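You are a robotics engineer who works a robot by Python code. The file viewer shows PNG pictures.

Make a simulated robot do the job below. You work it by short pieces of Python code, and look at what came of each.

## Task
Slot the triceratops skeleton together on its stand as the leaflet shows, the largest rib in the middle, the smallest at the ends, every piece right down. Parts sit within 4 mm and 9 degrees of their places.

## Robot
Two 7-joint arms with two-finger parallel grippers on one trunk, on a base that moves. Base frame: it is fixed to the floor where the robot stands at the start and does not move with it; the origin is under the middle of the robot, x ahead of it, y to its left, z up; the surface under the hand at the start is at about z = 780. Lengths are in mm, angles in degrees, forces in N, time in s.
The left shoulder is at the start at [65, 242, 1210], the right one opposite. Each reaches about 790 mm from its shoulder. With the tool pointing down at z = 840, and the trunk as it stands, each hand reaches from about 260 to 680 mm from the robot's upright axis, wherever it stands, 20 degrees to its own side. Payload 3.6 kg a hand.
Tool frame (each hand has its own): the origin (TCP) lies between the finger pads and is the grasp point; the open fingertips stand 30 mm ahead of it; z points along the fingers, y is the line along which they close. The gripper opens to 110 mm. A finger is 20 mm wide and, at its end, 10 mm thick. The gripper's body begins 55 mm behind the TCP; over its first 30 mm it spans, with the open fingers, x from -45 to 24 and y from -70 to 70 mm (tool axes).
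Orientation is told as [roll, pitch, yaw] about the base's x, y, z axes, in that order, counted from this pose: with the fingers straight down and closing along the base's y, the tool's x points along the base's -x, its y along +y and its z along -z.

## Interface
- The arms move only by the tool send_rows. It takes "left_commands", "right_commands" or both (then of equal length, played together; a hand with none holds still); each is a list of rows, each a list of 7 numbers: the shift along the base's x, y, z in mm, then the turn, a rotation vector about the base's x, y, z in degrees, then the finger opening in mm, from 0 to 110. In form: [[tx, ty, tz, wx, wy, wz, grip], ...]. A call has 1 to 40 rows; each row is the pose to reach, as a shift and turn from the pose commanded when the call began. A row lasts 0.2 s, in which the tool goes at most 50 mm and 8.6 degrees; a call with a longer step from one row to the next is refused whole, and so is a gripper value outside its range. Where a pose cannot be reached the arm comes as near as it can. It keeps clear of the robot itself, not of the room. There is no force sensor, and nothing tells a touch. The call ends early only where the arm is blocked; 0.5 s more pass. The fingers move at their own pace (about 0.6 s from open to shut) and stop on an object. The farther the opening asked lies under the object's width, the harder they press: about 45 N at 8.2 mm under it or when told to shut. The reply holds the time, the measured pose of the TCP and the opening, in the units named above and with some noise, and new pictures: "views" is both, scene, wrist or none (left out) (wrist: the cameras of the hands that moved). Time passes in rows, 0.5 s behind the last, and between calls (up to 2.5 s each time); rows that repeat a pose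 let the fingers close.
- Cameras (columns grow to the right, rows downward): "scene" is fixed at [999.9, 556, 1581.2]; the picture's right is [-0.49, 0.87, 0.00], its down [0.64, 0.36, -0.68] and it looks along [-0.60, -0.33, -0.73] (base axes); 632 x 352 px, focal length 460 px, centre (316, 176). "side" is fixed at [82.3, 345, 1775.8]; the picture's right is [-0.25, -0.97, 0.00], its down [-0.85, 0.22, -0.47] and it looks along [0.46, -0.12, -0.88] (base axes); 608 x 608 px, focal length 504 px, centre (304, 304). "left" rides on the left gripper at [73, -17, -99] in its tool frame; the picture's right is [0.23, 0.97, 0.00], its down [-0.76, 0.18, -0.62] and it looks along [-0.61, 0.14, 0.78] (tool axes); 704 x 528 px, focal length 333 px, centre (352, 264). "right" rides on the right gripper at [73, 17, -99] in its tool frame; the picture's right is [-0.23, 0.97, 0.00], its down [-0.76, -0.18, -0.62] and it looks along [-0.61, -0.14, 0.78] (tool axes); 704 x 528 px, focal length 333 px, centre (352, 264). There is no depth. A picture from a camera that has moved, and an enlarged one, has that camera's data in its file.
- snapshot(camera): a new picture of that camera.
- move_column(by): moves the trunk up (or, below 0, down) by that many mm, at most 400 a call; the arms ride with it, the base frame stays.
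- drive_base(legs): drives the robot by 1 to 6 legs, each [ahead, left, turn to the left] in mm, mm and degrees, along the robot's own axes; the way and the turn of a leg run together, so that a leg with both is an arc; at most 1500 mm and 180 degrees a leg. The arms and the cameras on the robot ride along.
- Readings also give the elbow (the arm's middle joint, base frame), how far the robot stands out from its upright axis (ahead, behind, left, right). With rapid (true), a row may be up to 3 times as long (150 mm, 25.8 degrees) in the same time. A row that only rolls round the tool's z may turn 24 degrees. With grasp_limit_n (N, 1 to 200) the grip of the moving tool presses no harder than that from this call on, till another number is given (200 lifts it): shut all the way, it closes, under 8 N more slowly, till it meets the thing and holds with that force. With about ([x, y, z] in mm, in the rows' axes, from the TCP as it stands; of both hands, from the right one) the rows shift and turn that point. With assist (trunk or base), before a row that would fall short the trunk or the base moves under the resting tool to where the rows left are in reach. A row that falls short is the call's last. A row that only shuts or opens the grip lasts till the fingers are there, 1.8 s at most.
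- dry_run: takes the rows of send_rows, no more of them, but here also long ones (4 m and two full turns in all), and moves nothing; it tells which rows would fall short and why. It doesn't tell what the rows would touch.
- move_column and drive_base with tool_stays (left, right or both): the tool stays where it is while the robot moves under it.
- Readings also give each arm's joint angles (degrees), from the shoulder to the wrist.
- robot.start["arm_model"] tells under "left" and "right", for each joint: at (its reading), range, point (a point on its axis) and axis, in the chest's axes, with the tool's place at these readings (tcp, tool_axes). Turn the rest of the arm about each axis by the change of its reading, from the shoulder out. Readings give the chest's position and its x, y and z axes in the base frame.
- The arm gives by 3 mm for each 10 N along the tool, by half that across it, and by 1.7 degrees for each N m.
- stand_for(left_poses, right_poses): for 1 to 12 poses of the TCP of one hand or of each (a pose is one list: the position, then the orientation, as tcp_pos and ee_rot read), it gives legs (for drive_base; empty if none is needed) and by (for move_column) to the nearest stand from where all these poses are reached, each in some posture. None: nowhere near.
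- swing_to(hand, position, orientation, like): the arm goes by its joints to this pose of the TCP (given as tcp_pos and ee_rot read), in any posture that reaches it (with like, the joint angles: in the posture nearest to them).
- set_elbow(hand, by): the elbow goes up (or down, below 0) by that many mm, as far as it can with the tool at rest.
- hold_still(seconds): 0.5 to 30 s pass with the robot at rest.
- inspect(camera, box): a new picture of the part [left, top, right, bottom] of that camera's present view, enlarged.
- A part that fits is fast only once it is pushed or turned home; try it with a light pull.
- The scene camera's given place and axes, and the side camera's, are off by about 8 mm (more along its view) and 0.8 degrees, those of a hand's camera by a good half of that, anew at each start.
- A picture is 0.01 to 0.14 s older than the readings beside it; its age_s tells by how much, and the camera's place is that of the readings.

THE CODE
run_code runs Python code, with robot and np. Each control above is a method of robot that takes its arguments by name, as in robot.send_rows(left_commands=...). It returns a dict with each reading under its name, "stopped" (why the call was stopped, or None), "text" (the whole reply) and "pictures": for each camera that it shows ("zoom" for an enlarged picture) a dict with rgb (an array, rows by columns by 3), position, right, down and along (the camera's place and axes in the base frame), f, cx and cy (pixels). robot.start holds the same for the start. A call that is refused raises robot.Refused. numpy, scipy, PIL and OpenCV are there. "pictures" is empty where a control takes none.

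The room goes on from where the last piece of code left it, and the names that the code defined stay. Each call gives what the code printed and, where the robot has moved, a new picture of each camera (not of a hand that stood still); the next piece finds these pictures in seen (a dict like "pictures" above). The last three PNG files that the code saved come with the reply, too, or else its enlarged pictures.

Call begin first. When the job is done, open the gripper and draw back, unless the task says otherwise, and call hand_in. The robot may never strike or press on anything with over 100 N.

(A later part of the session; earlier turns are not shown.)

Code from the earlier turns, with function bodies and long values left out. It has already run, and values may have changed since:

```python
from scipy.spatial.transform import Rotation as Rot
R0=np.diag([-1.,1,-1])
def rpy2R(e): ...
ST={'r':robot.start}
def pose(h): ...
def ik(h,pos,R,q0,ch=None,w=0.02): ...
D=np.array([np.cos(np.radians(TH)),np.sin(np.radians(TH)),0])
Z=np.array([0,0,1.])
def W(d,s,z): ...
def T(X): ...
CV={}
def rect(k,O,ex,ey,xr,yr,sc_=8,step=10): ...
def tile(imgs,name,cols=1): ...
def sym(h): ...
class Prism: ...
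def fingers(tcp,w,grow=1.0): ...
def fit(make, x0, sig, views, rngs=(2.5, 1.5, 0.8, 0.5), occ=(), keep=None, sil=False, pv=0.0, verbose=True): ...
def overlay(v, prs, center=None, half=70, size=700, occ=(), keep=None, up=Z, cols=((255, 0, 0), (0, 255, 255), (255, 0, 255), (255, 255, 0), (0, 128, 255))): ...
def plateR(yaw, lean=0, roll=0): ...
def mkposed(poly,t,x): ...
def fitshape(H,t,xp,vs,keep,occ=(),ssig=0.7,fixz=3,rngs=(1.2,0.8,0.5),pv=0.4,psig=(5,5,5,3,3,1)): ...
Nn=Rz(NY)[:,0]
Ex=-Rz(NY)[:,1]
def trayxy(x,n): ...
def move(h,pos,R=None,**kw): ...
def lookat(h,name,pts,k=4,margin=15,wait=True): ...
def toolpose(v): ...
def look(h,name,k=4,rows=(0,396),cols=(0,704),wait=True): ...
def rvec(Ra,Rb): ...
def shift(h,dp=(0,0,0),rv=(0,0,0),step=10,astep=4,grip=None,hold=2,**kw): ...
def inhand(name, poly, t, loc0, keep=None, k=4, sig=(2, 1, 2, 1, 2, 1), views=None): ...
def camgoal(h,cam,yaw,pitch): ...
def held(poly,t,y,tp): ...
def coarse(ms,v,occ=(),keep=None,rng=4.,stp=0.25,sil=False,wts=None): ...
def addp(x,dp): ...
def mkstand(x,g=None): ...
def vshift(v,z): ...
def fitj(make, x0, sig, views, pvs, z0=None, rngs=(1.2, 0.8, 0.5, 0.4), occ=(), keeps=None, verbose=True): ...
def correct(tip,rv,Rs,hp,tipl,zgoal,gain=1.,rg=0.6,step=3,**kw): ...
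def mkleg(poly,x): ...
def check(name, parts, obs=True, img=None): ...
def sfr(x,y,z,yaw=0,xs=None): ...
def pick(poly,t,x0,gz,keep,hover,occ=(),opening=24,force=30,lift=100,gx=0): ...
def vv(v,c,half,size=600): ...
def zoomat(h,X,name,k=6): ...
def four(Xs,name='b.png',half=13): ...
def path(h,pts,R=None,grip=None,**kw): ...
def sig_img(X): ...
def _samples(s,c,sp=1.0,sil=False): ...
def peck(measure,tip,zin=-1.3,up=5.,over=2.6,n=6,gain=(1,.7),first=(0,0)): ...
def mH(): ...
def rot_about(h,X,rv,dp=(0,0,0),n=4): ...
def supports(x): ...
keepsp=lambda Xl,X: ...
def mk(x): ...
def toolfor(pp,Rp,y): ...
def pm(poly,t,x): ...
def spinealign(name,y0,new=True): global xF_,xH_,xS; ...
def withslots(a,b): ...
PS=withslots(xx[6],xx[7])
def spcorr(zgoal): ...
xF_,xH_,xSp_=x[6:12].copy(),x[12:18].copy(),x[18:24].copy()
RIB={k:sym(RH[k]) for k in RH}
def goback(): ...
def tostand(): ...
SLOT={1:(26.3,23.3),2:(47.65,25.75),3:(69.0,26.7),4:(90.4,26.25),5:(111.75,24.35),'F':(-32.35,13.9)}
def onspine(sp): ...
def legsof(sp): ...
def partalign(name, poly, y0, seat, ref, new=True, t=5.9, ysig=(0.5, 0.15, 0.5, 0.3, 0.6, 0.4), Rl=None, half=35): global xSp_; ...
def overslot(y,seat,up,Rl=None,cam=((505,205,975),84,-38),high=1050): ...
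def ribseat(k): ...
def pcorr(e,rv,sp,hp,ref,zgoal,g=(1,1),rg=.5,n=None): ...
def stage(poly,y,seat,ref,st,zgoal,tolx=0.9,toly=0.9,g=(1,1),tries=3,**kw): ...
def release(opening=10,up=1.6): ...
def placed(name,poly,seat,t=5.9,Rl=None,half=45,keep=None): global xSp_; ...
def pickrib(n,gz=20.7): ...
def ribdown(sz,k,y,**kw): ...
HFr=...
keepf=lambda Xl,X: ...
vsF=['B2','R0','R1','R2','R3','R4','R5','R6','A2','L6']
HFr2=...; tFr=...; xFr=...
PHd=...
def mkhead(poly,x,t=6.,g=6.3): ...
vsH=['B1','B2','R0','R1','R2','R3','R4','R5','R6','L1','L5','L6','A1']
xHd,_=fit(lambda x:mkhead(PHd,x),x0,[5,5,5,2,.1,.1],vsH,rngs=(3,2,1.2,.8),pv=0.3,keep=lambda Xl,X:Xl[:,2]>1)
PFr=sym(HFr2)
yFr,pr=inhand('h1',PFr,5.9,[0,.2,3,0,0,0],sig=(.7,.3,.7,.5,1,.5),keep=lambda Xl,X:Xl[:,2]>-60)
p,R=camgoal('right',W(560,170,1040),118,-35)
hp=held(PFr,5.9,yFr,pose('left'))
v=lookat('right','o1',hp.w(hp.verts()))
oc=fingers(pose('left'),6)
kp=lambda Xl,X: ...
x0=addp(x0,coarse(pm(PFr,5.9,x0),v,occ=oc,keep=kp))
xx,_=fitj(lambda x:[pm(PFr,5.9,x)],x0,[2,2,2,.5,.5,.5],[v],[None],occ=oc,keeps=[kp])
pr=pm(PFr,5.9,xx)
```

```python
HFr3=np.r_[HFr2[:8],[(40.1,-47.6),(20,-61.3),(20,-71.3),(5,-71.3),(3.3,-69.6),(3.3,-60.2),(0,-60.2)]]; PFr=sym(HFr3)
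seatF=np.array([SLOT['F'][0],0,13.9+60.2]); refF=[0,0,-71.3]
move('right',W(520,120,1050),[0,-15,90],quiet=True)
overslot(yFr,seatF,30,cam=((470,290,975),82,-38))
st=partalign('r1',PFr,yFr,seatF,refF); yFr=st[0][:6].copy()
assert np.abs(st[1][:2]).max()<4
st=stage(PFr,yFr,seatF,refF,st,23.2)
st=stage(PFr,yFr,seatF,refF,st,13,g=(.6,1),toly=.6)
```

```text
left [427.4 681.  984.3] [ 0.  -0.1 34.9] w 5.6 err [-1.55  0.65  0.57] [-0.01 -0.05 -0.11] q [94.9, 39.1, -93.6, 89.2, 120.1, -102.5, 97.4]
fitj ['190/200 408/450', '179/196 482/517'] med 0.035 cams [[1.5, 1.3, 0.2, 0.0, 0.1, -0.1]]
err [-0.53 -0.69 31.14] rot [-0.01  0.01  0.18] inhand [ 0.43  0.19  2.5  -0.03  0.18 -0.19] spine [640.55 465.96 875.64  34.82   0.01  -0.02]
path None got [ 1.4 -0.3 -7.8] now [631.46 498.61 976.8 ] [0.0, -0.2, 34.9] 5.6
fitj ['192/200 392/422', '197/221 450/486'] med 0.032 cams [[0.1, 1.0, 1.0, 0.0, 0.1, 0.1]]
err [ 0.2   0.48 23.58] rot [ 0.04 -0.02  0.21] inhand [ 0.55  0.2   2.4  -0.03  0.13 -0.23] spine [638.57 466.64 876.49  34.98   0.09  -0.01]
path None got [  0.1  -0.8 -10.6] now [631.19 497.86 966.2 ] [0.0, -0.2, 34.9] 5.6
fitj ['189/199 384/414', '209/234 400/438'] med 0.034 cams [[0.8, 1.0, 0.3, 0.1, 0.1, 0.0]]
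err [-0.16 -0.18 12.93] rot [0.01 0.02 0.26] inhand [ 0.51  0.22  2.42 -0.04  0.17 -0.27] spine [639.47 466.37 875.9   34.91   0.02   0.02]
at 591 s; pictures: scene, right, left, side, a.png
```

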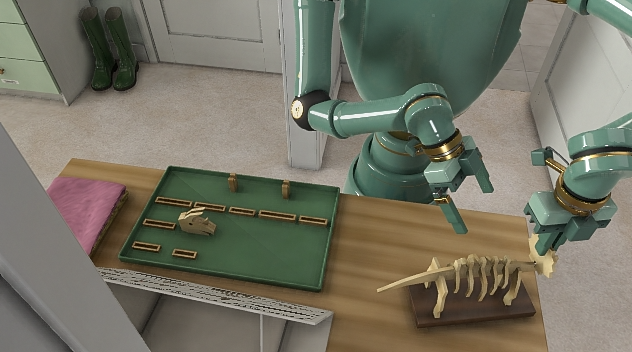

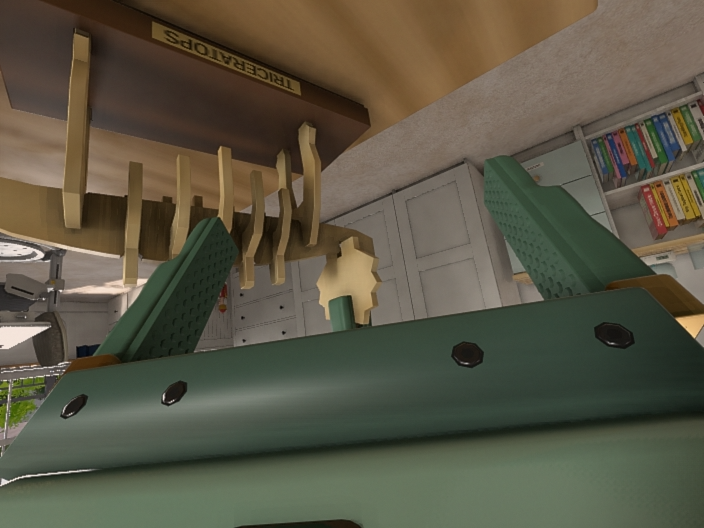

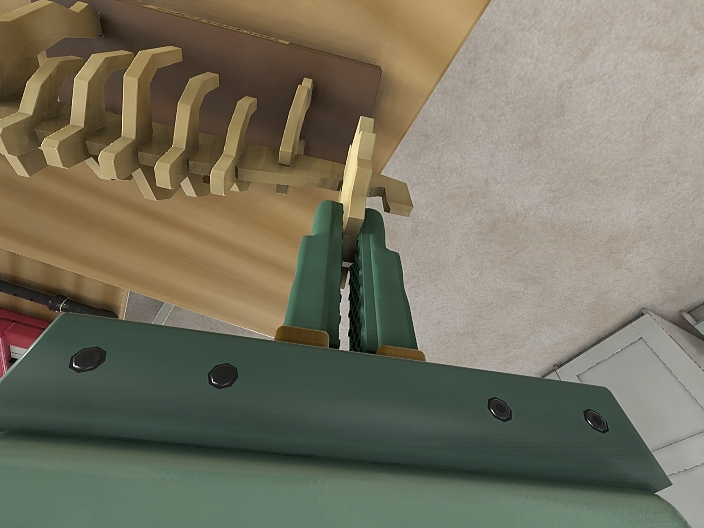

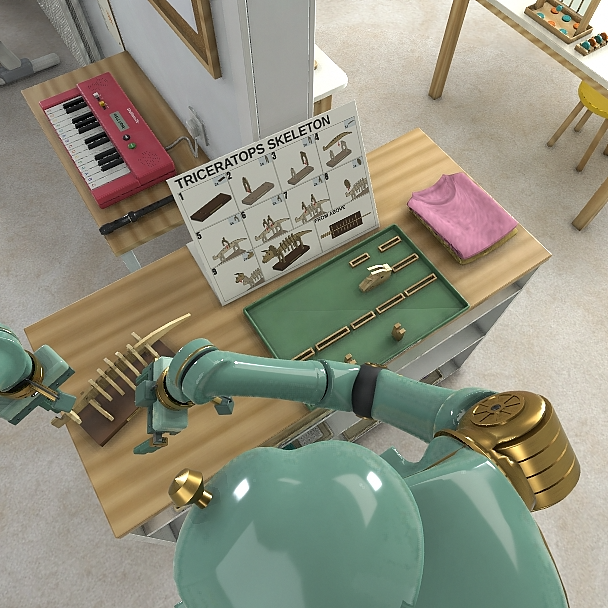

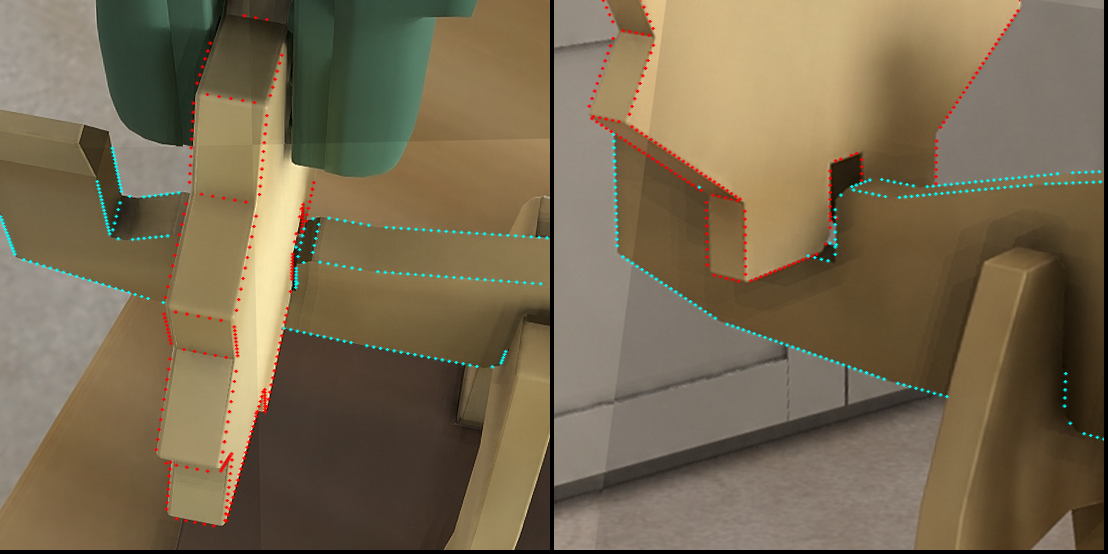

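```python
pcorr(*st[1:],refF,6.5,g=(.5,.5)); st=partalign('r1',PFr,yFr,seatF,refF)
assert abs(st[1][2]-6.5)<1.8 and abs(st[0][11])<0.4
pcorr(*st[1:],refF,0.6,g=(.5,.5)); st=partalign('r1',PFr,yFr,seatF,refF)
```

```text
path None got [ 0.8  1.  -6.9] now [632.09 498.6  959.2 ] [0.0, -0.1, 34.9] 5.6
fitj ['185/194 371/405', '236/257 392/426'] med 0.035 cams [[0.7, 1.8, 0.1, 0.1, 0.0, 0.0]]
err [-0.25 -0.19  6.57] rot [0.05 0.01 0.33] inhand [ 0.51  0.22  2.44 -0.05  0.12 -0.26] spine [639.87 467.12 875.8   34.83  -0.02   0.01]
path None got [-0.8  0.1 -4.9] now [631.37 498.96 954.4 ] [0.0, -0.2, 34.9] 5.6
fitj ['175/182 335/378', '235/263 359/401'] med 0.038 cams [[1.2, 2.7, 0.0, 0.1, 0.1, 0.1]]
err [-0.05 -0.08  0.53] rot [0.06 0.   0.37] inhand [ 0.53  0.23  2.44 -0.04  0.11 -0.26] spine [640.56 467.95 875.66  34.86   0.03   0.02]
at 595 s; pictures: scene, left, side, a.png
```

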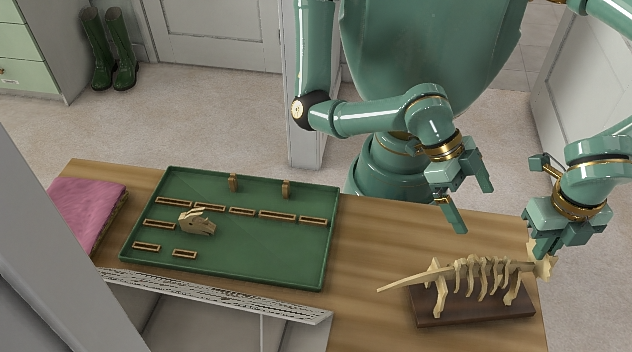

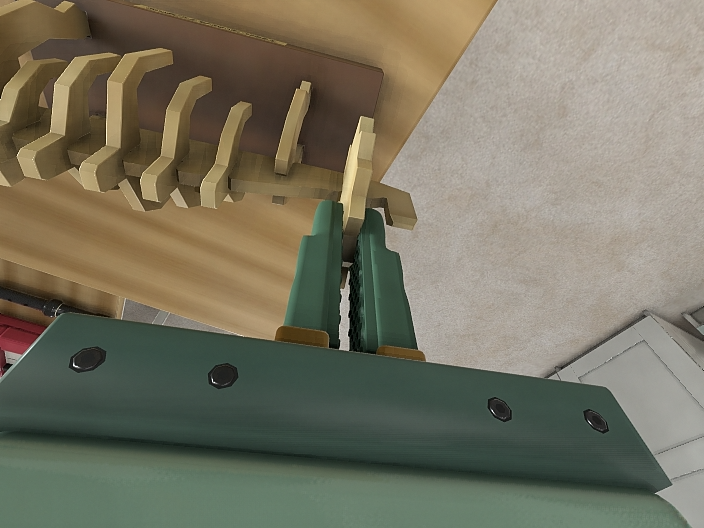

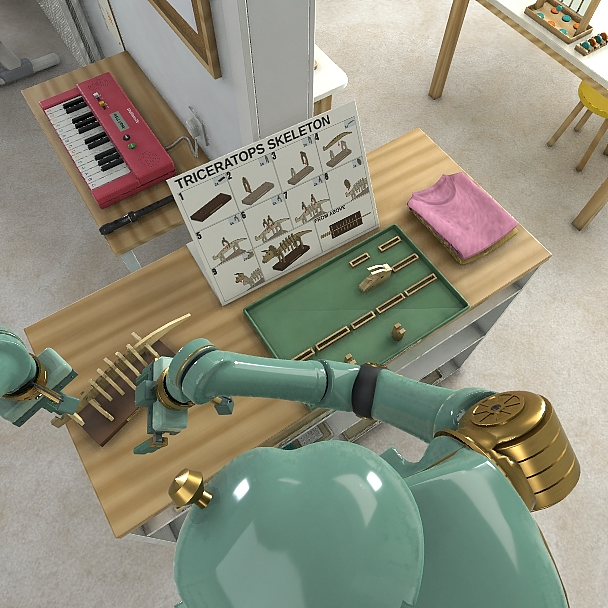

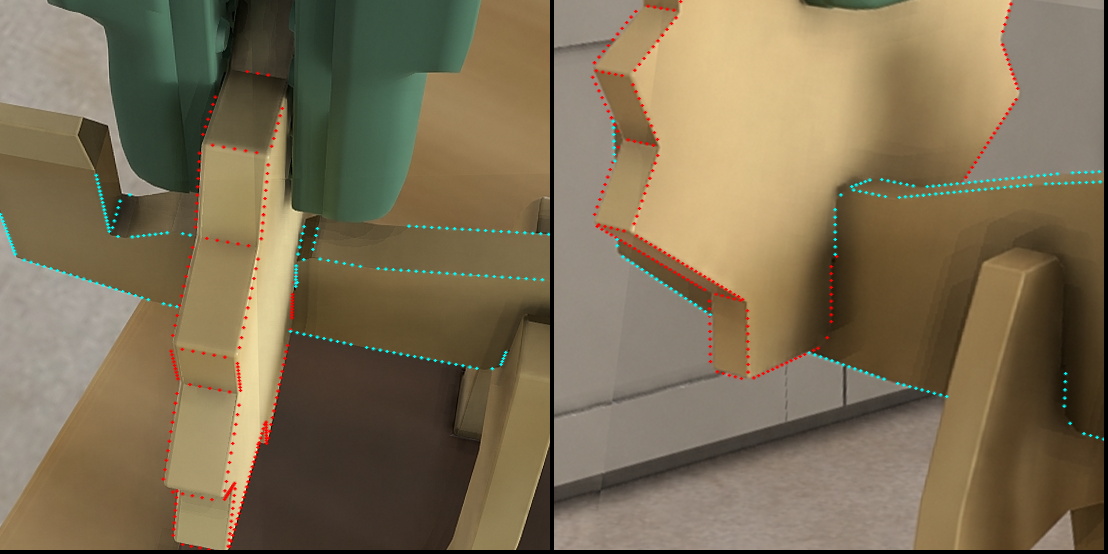

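```python
shift('left',grip=10,hold=3); shift('left',grip=18,hold=2)
shift('left',[0,0,35],step=5); shift('left',[0,0,20],step=10,grip=24)
placed('frill',PFr,seatF,half=55)
# close look at the neck peg
sp=pm(PS,5.9,xSp_); v=lookat('left','peg',sp.w([[-70,0,0],[-40,0,45],[-70,0,45]]),wait=False)
tile([overlay('peg',[],sp.w([-58,0,30]),18,500),rect('peg',sp.w([0,-2.95,0]),sp.R[:,0],sp.R[:,2],(-75,-35),(10,50),12,5)],'a.png',2)
```

```text
left cmd [0. 0. 0.] got [0.38 0.18 0.2 ] now [631.66 499.18 954.6 ] [0.0, -0.1, 34.9] w 10.4
left cmd [0. 0. 0.] got [-0.54 -0.02 -0.6 ] now [631.12 499.16 954.  ] [0.0, 0.0, 34.9] w 18.2
left cmd [ 0.  0. 35.] got [ 0.72 -0.36 34.8 ] now [631.84 498.8  988.8 ] [0.0, -0.1, 34.9] w 18.2
left cmd [ 0.  0. 20.] got [-0.22  0.29 19.5 ] now [ 631.63  499.09 1008.3 ] [0.0, 0.0, 34.9] w 24.2
fitj ['322/350 492/523', '246/281 385/411'] med 0.04 cams [[1.5, 2.0, 1.5, 0.1, -0.1, -0.0]]
PLACED frill offset [-0.19 -0.05  0.21] rot [-0.04 -0.21  0.27] spine [641.08 466.89 877.48  34.8   -0.1   -0.03]
at 600 s; pictures: scene, left, side, b.png, a.png
```

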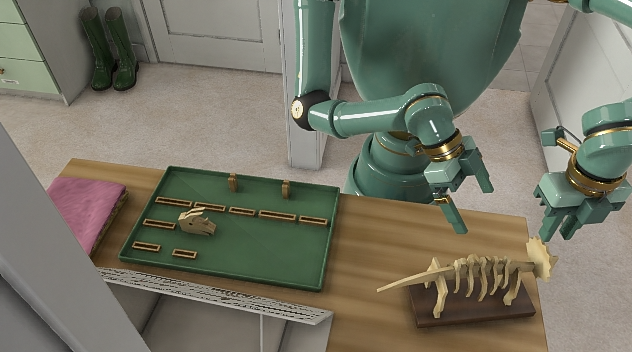

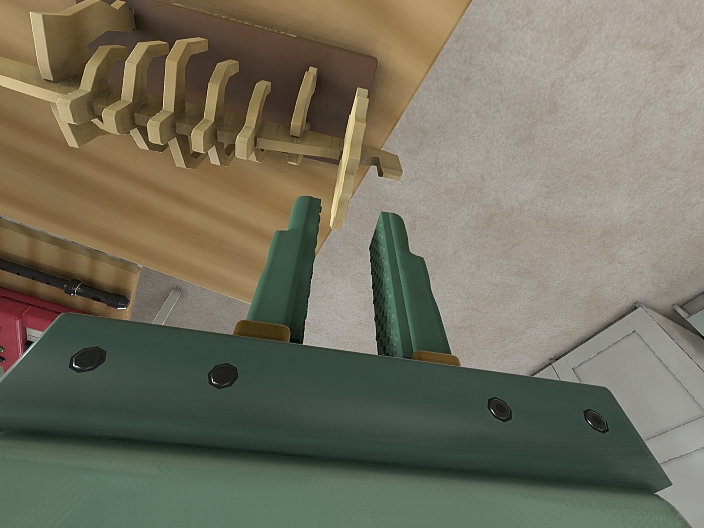

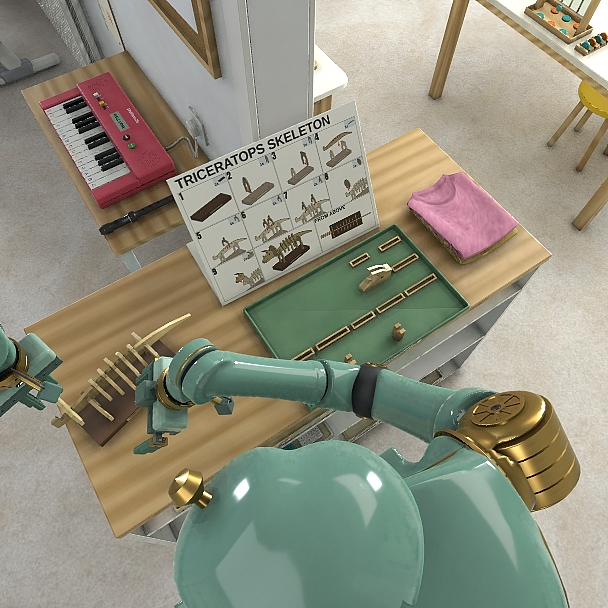

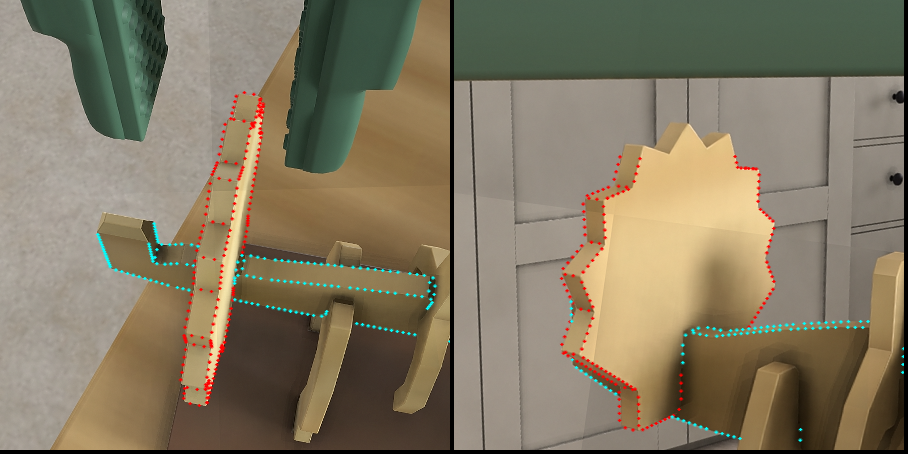

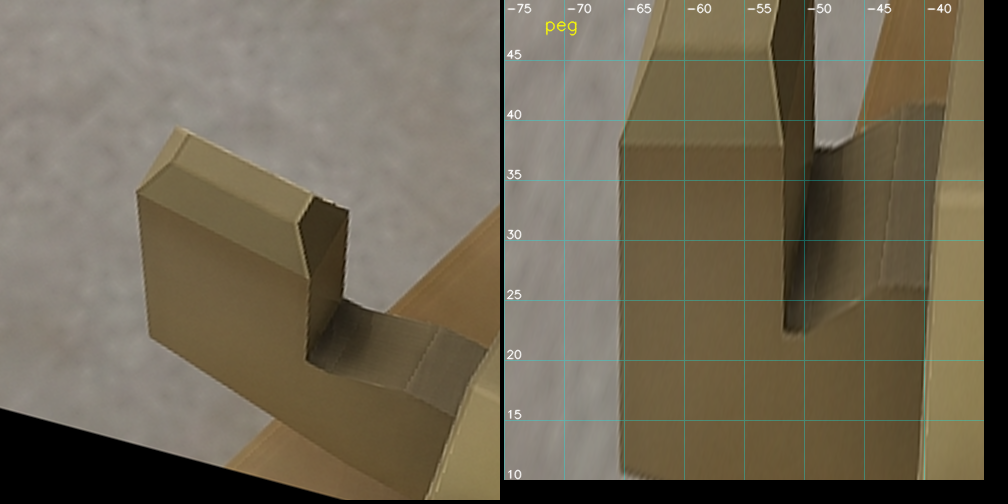

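```python
goback()
PHd=np.array([(0,6.2),(0,41.3),(-12.5,46.8),(-14,46.6),(-28.7,61.2),(-57.7,73.4),(-29,41.3),(-60,27),(-72,15.5),(-71,4.3),(-64,10.8),(-38.5,16),(-60,4.5),(-60,0),(-12.3,0)])
move('left',W(500,-150,960),[0,0,-20],grip=110,quiet=True); move('left',W(560,-160,905),[0,-25,8]); look('left','H1',cols=(176,528),rows=(0,264))
tile([rect(k,W(*xHd[:3])-9.3*Nn,Ex,Z,(-80,8),(-5,80),8,5) for k in ('H1','B2')],'a.png',2)
```

```text
base [  96.88 -238.1     0.  ] 19.5 None L [ 569.07  -94.58 1030.7 ] [0.1, -0.2, -71.3] R [ 480.6  -582.86 1059.4 ]
left [582.2  36.6 903.8] [ -0.1 -24.9   7.7] w 109.2 err [ 0.91  0.49 -1.2 ] [-0.1   0.09 -0.34] q [75.6, 31.0, -91.8, 114.0, 72.1, -94.3, 103.8]
at 617 s; pictures: scene, right, left, side, a.png
```

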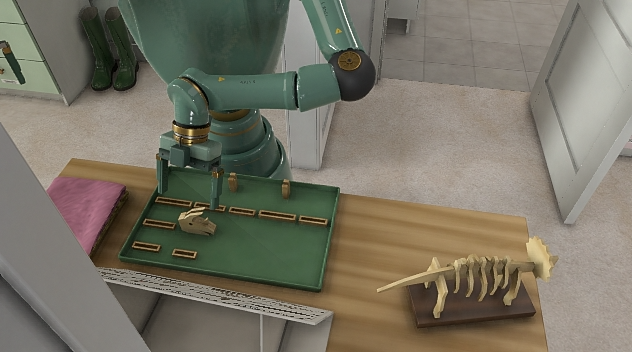

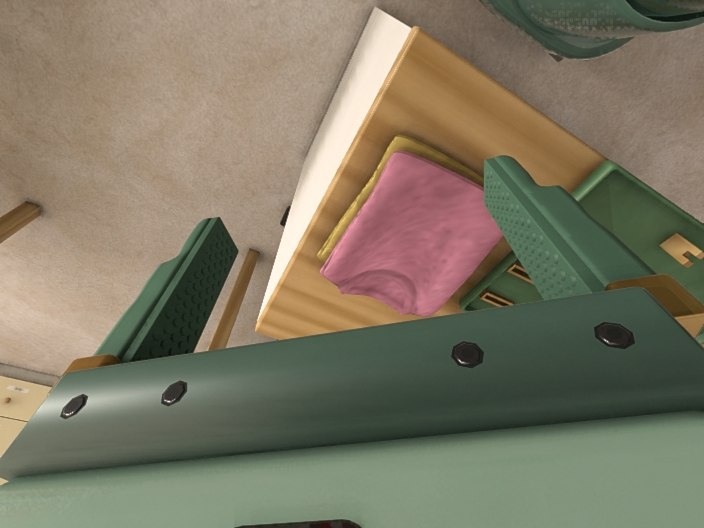

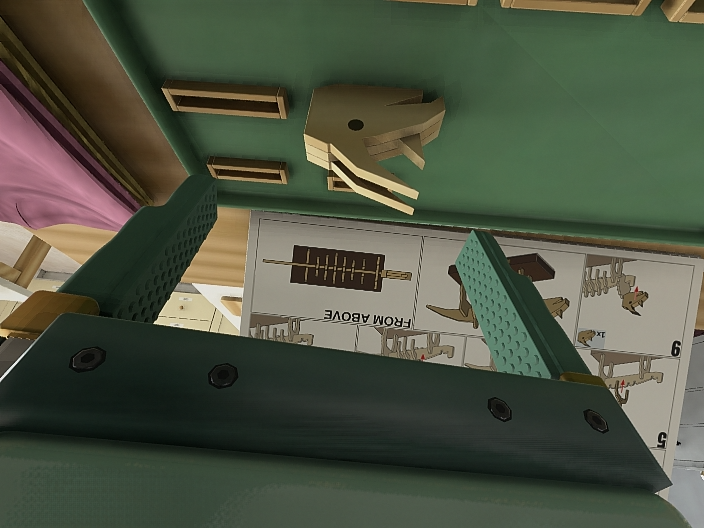

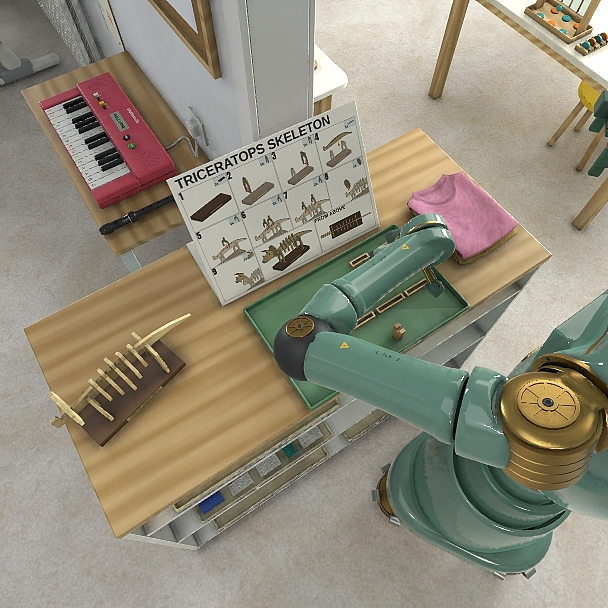

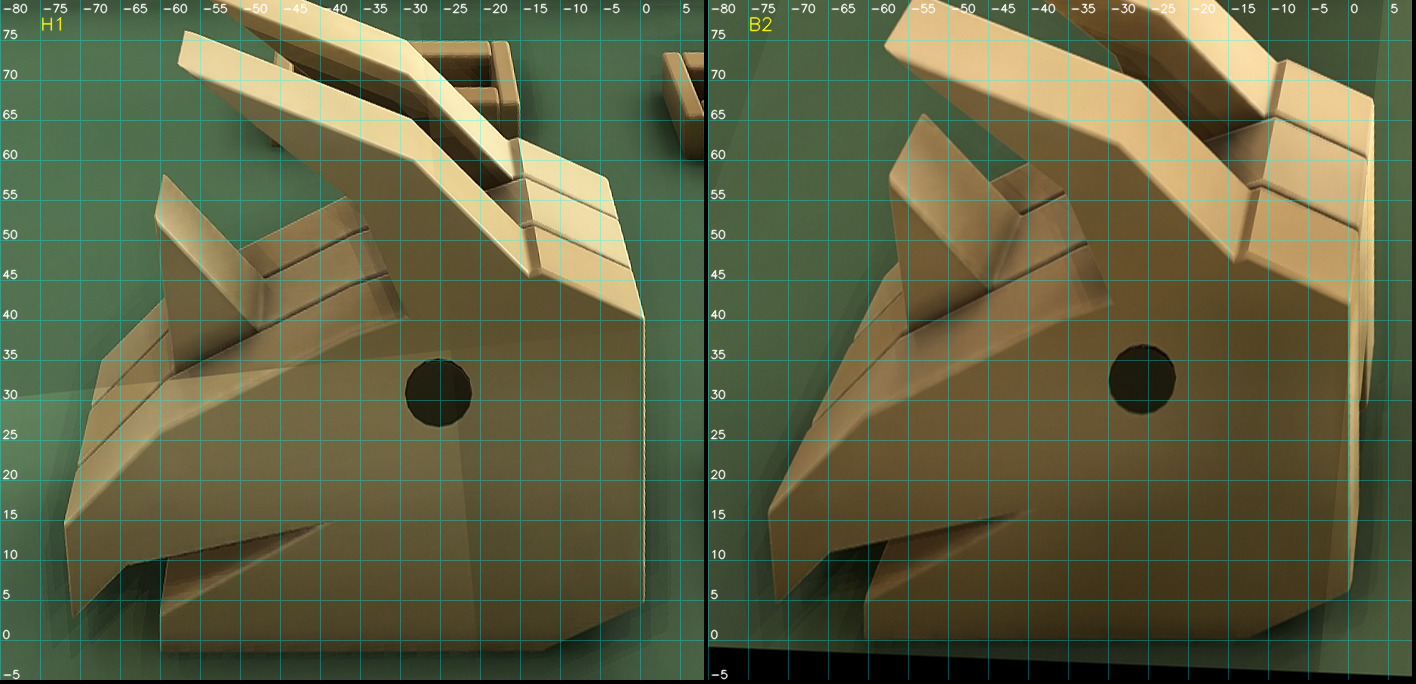

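```python
PHd=np.array([(0,6.2),(0,41.3),(-12.5,46.8),(-14,46.6),(-28.7,61.2),(-57.9,73.4),(-29,41.5),(-36,39.7),(-60,27.3),(-72,15.5),(-71,4.3),(-64.3,10.6),(-38.5,16),(-60,4.3),(-60,0),(-12.3,0)])
def midply(h,nose=(-47,33.8,-59.5,48.5,-57.5,28.5)):
    return np.r_[[(0,20)],h[1:4],h[6:8],np.array(nose).reshape(3,2),h[8:15],[(-22,0),(-22,20)]]
def headm(p,R,h=None,t=None,g=None,nose=None):
    h=PHd if h is None else h; t=HT if t is None else t; g=HG if g is None else g; nose=NOSE if nose is None else nose
    return [Prism(h,t,p,R,-g),Prism(h,t,p,R,g),Prism(midply(h,nose),2*g-t,p,R,0)]
HT,HG,NOSE=6.,6.3,np.array([-47,33.8,-59.5,48.5,-57.5,28.5])
vsH=['H1','B1','B2','R1','R2','R3','R4','R6','L5','L6','A1']; free=np.ones(PHd.shape,bool); free[:2,0]=False; free[-2:,1]=False
keeph=lambda Xl,X:(Xl[:,2]>1)&~((np.abs(Xl[:,1])<3.6)&(Xl[:,0]>-23)&(Xl[:,2]<30))
def mk(x):
    h=PHd.copy(); h[free]=x[14:]; return headm(W(*x[:3]),plateR(*x[3:6]),h,x[6],x[7],x[8:14])
x0=np.r_[xHd[:2],784,18.7,0,0,HT,HG,NOSE,PHd[free]]
xx,_=fit(mk,x0,np.r_[3,3,3,1,.1,.1,.3,.3,[1.5]*6,[.5]*free.sum()],vsH,rngs=(2,1.2,.7,.5),pv=0.5,keep=keeph)
h=PHd.copy(); h[free]=xx[14:]; PHd=h; HT,HG=xx[6:8]; NOSE=xx[8:14]; xHd=xx[:6]; print(xHd,HT,HG,NOSE,PHd.round(1).tolist())
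mkH=lambda x:headm(W(*x[:3]),plateR(*x[3:6]))
def pickerrH(name,gp):
    ms=mkH(xHd); v=lookat('left',name,np.concatenate([m.w(m.verts()) for m in ms]))
    x0=addp(xHd,coarse(ms,v,keep=keeph,rng=3))
    x_,_=fitj(mkH,x0,[2,2,1.5,1,.25,.25],[v],[None],keeps=[keeph]*3); pr=mkH(x_)[0]; p,R=toolpose(v); dp=pr.w(gp)-p; rv=rvec(pr.R@R0,R); print('head',x_,'need',T(dp),rv)
    tile([overlay(v,mkH(x_),half=50,size=450,keep=keeph)],'a.png'); return dp,rv
gpH=[-24,-0.2,42]
move('left',W(540,-160,970),[0,-10,0],grip=44,quiet=True); pr=mkH(xHd)[0]; move('left',pr.w(gpH)+[0,0,130],pr.R@R0,quiet=True); move('left',pr.w(gpH)+[0,0,55],pr.R@R0,quiet=True)
dp,rv=pickerrH('g1',gpH); assert np.linalg.norm(dp[:2])<4
shift('left',dp+[0,0,7],rv*.6,grip=36)
dp,rv=pickerrH('g2',gpH)
```

```text
fit n ['358/393', '197/211', '149/162', '342/409', '227/248', '155/181', '366/403', '210/233', '153/169', '326/404', '187/242', '98/173', '264/385', '182/258', '35/115', '177/257', '164/196', '35/132', '267/361', '199/265', '39/114', '311/392', '178/218', '117/191', '292/374', '198/245', '125/213', '328/391', '178/207', '131/192', '366/438', '220/298', '181/215'] med 0.063 pv [[-0.2, 0.3, 1.1], [-0.3, -0.0, 0.1], [-0.1, -0.1, -0.8], [0.0, 0.1, -0.1], [-0.3, 0.0, -0.0], [-0.5, 0.0, -0.1], [-0.3, -0.1, -0.1], [0.4, -0.2, -0.2], [0.3, -0.4, 0.0], [0.4, -0.3, -0.0], [0.6, 0.7, 0.1]]
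[ 578.98 -189.27  784.79   18.71    0.03    0.  ] 5.884484598897308 6.270152835073407 [-48.73  32.94 -61.43  46.53 -60.19  28.35] [[0.0, 5.9], [0.0, 41.3], [-12.9, 47.2], [-14.4, 46.6], [-29.0, 61.2], [-58.5, 73.0], [-29.5, 41.1], [-35.9, 39.4], [-60.1, 27.5], [-72.8, 15.3], [-71.7, 3.9], [-64.6, 10.7], [-39.0, 16.4], [-60.6, 5.1], [-60.5, 0.0], [-12.5, 0.0]]
fitj ['347/391 251/278 195/218'] med 0.092 cams []
head [ 578.9  -188.79  783.25   18.87    0.1     0.03] need [ -0.41   0.13 -55.24] [0.06 0.32 0.47]
left cmd [ -0.41   0.13 -48.24] got [  0.64  -1.5  -48.5 ] now [ 579.37 -166.45  833.1 ] [-0.1, 0.0, -71.2] w 36.0
fitj ['379/398 265/285 207/225'] med 0.101 cams []
head [ 579.02 -188.74  783.35   18.93    0.07    0.1 ] need [-0.01  0.68 -6.6 ] [ 0.09  0.1  -0.02]
at 625 s; pictures: scene, left, side, a.png
```

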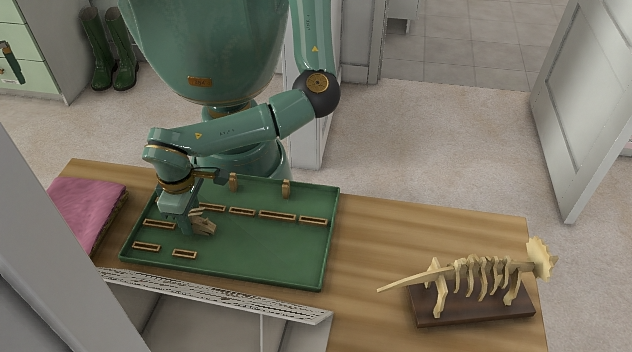

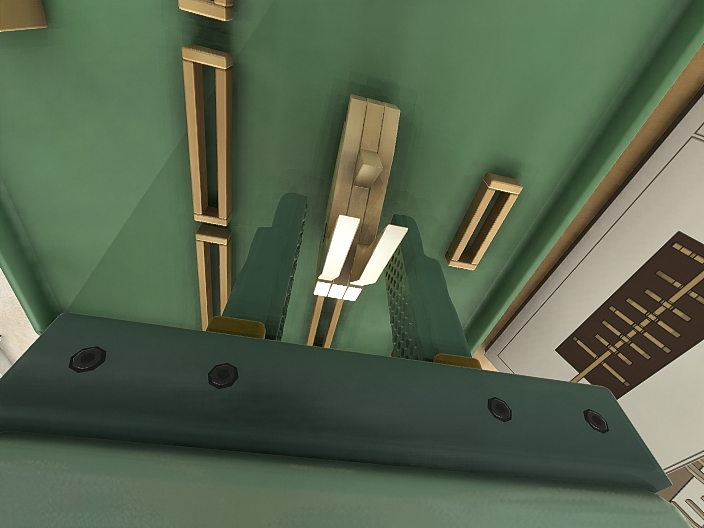

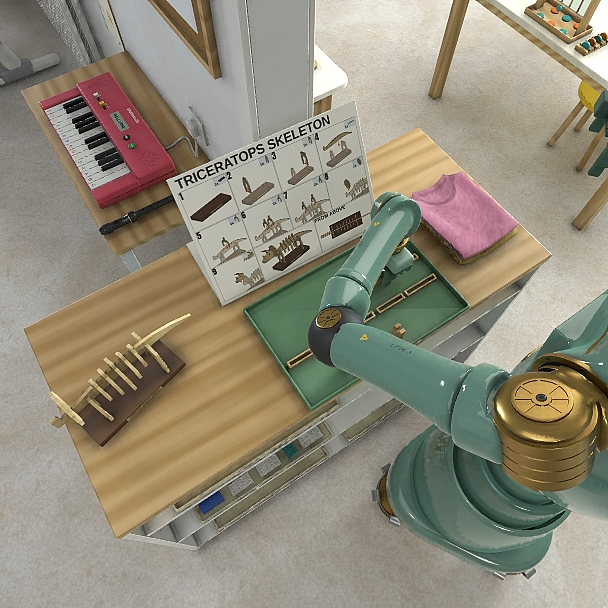

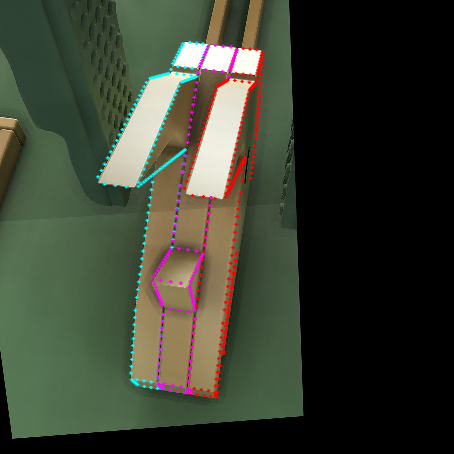

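```python
shift('left',dp,rv*.6,grip=26); shift('left',grip=0,hold=4,grasp_limit_n=30)
shift('left',[0,0,25],step=5); shift('left',[0,0,110],step=25)
def heldH(y,tp):
    b=held(PHd,HT,y,tp); return headm(b.p,b.R)
y0=np.array([-24,0.2,42,0,0,0]); ms=heldH(y0,pose('left')); v=lookat('left','h1',np.concatenate([m.w(m.verts()) for m in ms])); tp=toolpose(v)
yHd,_=fitj(lambda y:heldH(y,tp),y0,[1,.4,1,.4,1,.4],[v],[None],keeps=[keeph]*3,rngs=(1.5,.8,.5)); print(yHd)
Rt=Rot.from_rotvec(-55*D,degrees=True).as_matrix()@rpy2R([0,0,-71.3]); print(T(Rt[:,2]))
move('left',W(540,-60,1030),quiet=True); move('left',W(540,-60,1030),Rt)
p,R=camgoal('right',W(540,-340,965),120,-66); print(T(p),ik('right',p,R,np.array(ST['r']['right_joint angles'])))
move('right',W(520,-400,1040),[0,-30,100]); move('right',p,R)
ms=heldH(yHd,pose('left')); v=lookat('right','u1',np.concatenate([m.w(m.verts()) for m in ms]),k=4)
tile([overlay('u1',[],ms[0].w([-20,0,10]),35,800)],'a.png')
```

```text
left cmd [-0.01  0.68 -6.6 ] got [ 1.2   1.59 -7.5 ] now [ 580.42 -164.69  825.7 ] [-0.2, 0.0, -71.2] w 25.9
left cmd [0. 0. 0.] got [0.51 0.24 0.5 ] now [ 580.93 -164.45  826.2 ] [-0.1, 0.0, -71.1] w 18.1
left cmd [ 0.  0. 25.] got [-1.71 -0.03 24.9 ] now [ 579.22 -164.48  851.1 ] [-0.2, 0.0, -71.1] w 18.1
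left cmd [  0.   0. 110.] got [ -0.12  -1.55 108.5 ] now [ 579.09 -166.03  959.6 ] [-0.2, 0.0, -71.0] w 18.1
fitj ['259/295 221/254 195/226'] med 0.088 cams []
[-23.89  -0.04  42.22   0.14   0.08   0.22]
[-0.   -0.82 -0.57]
left [ 529.2  123.7 1028.5] [  1.1 -55.  -71.7] w 18.1 err [ 0.15  0.   -1.5 ] [-0.02  0.02  0.16] q [52.7, 59.4, -47.2, 109.6, 135.8, -75.6, -35.8]
[ 536.7  -223.13  988.94] (array([  34.84,    8.57,  -24.54,   98.23,  113.94, -104.75,  -22.71]), np.float64(0.019037836156736744), np.float64(31.567901528508806))
right [ 624.1 -204.3 1038.3] [  0.  -29.6  99.9] w 109.9 err [ 0.4  -0.82 -1.7 ] [-0.39 -0.07 -0.1 ] q [47.2, 39.6, -27.5, 122.2, 123.4, -124.6, 22.4]
right [580.9 -31.1 990.3] [  0.3 -66.5 120.1] w 109.9 err [0.5  0.08 1.36] [0.37 0.35 0.37] q [32.6, 2.3, -17.8, 97.7, 113.8, -114.7, -19.6]
at 639 s; pictures: scene, right, left, side, a.png
```

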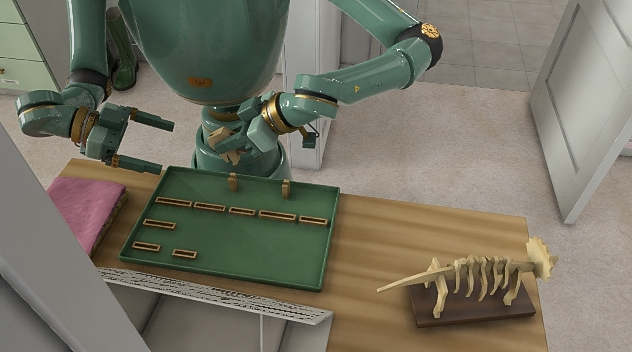

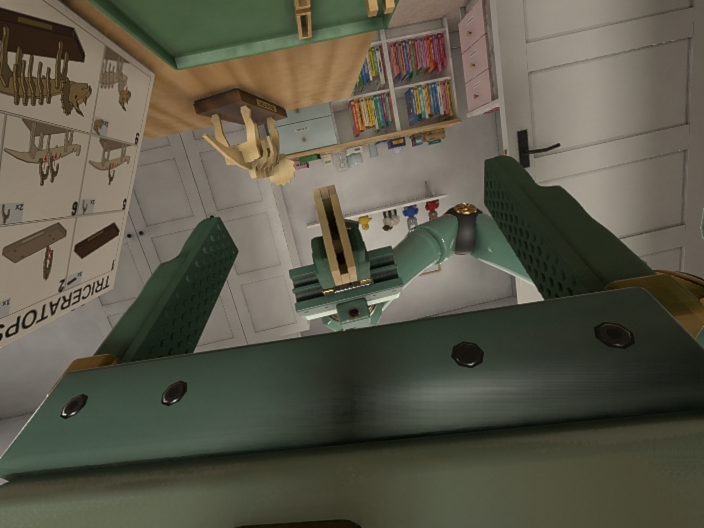

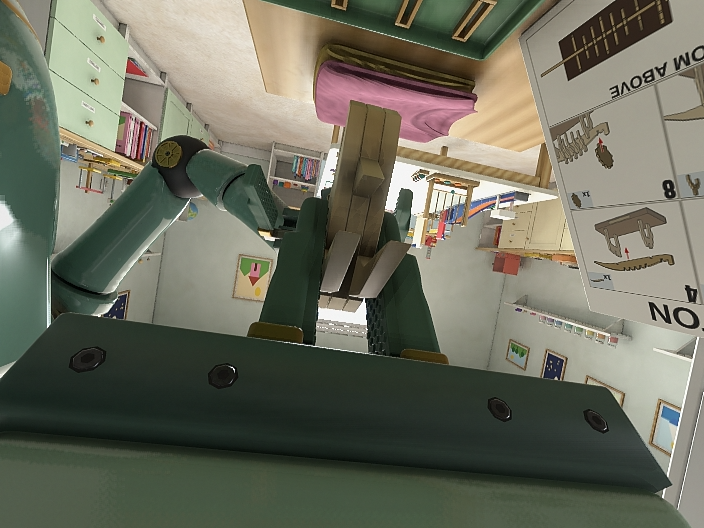

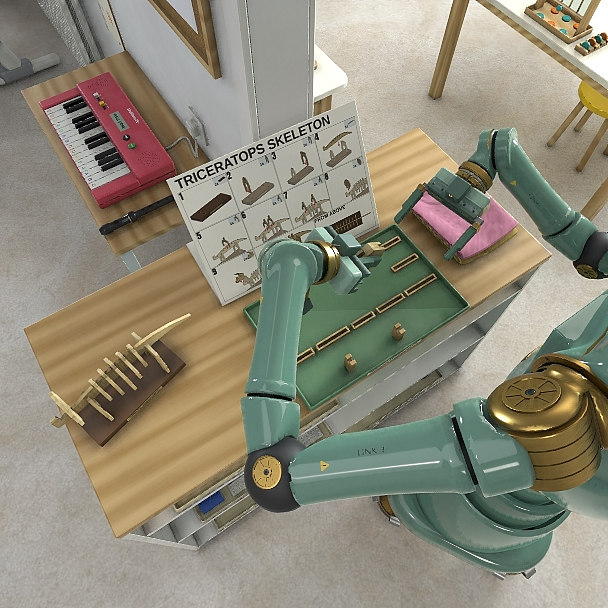

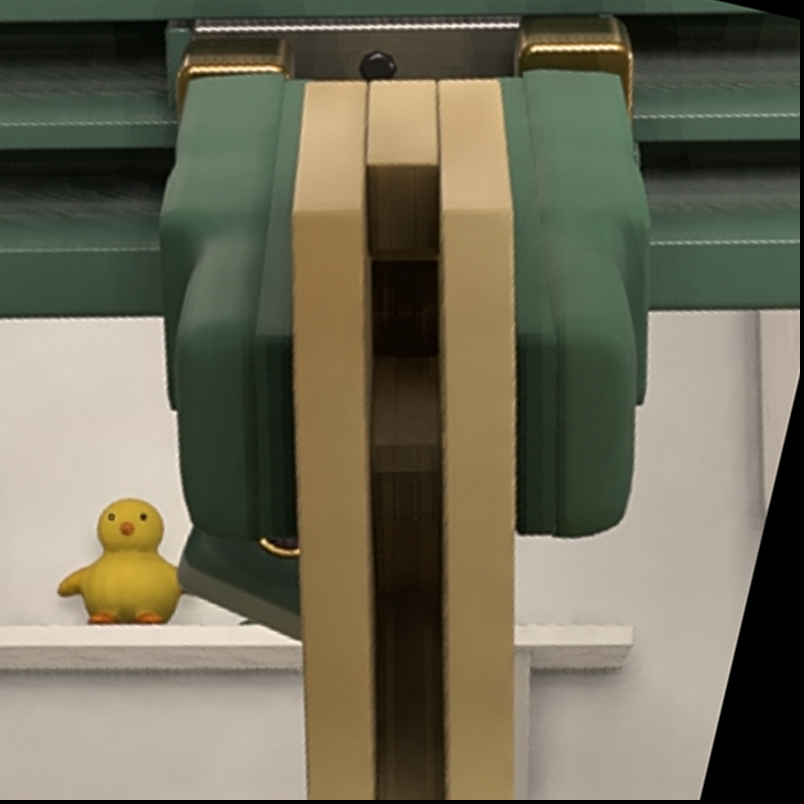

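```python
def underview(name,ang=None):
    if ang is not None:
        move('left',W(540,-60,1030 if ang<60 else 1010),Rot.from_rotvec(-ang*D,degrees=True).as_matrix()@rpy2R([0,0,-71.3]),quiet=True)
        ms=heldH(yHd,pose('left')); v=lookat('right',name,np.concatenate([m.w(m.verts()) for m in ms]),k=4); v['lp']=pose('left')
    v=CV[name]; v['occ']=fingers(v['lp'],18.3,0.3); ms=heldH(yHd,v['lp'])
    sh_=coarse(ms[:2],v,rng=4); b=ms[0]
    mk=lambda x:headm(b.p+x[:3],Rot.from_rotvec(x[3:6],degrees=True).as_matrix()@b.R)[:2]
    x,_=fitj(mk,np.zeros(6),[1.5,1.5,1.5,.3,.3,.3],[v],[None],z0=np.r_[sh_,np.zeros(9)],rngs=(1.2,.8,.5)); m=mk(x)[0]; print(name,x,'cam in head frame',m.l(v['position']))
    UV[name]=m; return m
UV={}; CV['u1']['lp']=pose('left'); underview('u1')
underview('u2',82); underview('u3',35)
tile([rect(k,UV[k].w([0,0,20]),UV[k].R[:,1],UV[k].R[:,0],(-14,14),(-45,25),12,5) for k in ('u2','u1','u3')],'a.png',3)
```

```text
fitj ['315/425 411/425'] med 0.089 cams []
u1 [ 0.77 -0.25 -0.87 -0.18  0.29 -0.07] cam in head frame [  84.68    2.33 -224.05]
fitj ['276/390 390/390'] med 0.058 cams []
u2 [ 0.32 -0.92 -1.8  -0.08  0.19 -0.31] cam in head frame [ -29.14    2.99 -242.37]
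fitj ['348/421 405/421'] med 0.081 cams []
u3 [ 1.16  0.99 -0.51 -0.33 -0.18  0.4 ] cam in head frame [ 169.2     3.02 -173.28]
at 644 s; pictures: scene, left, side, a.png
```

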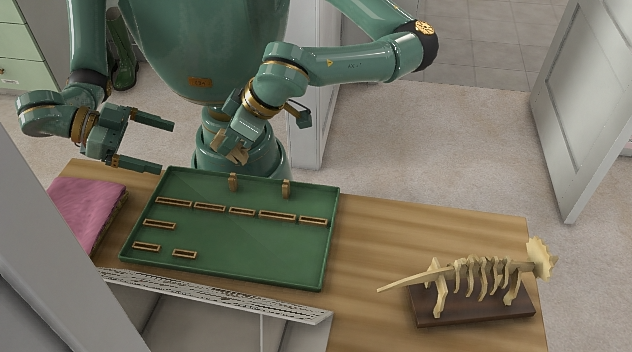

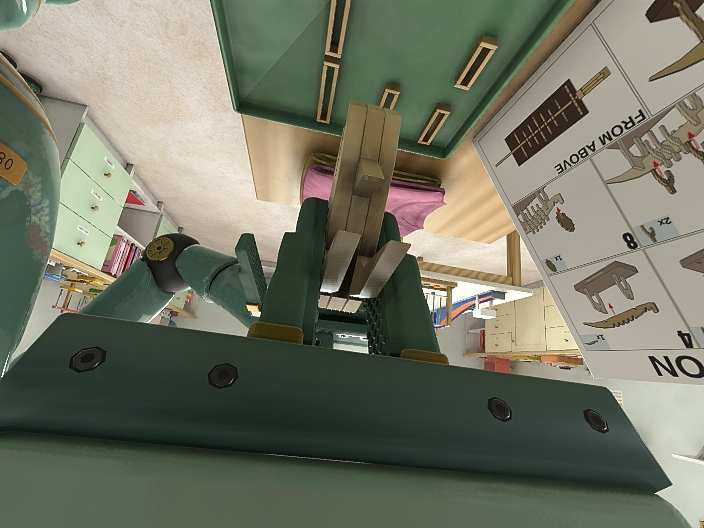

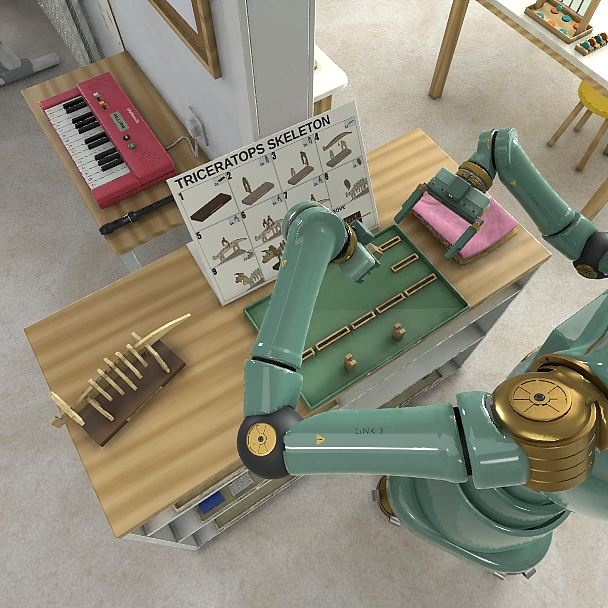

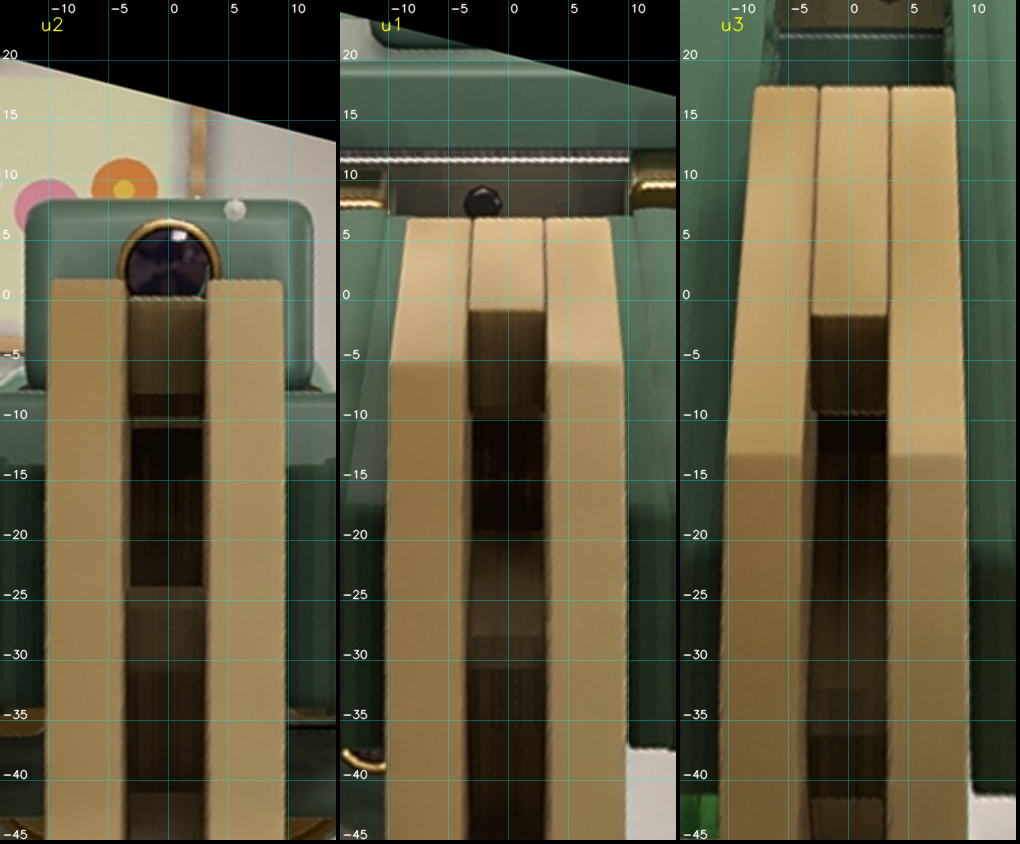

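```python
print(pose('left'));print(pose('right'))
```

```text
(array([ 528. ,  124. , 1029.1]), array([[-0.26,  0.95,  0.19],
       [ 0.78,  0.32, -0.54],
       [-0.57,  0.01, -0.82]]))
(array([580.8, -31.1, 990.3]), array([[ 0.2 , -0.86, -0.46],
       [-0.35, -0.5 ,  0.79],
       [-0.92,  0.  , -0.4 ]]))
at 644 s; pictures: none, as the robot has not moved
```

```python
move('right',W(520,-400,1040),[0,-30,100],quiet=True)
move('right',W(480,-570,1060),[0,0,60],quiet=True)
move('left',W(560,-70,1030),[0,0,-71.3],quiet=True)
print(T(pose('left')[0]),T(pose('right')[0]),ST['r']['left_width'])
tostand()
print(ST['r']['left_width'])
```

```text
[ 561.4   -71.61 1029.5 ] [ 480.57 -569.17 1059.  ] 18.1
base [ 99.88 282.04   0.  ] 20.0 None L [ 570.23  441.05 1028.6 ] [0.0, -0.2, -70.8] R [ 482.73  -48.41 1059.9 ]
18.1
at 654 s; pictures: scene, right, left, side
```

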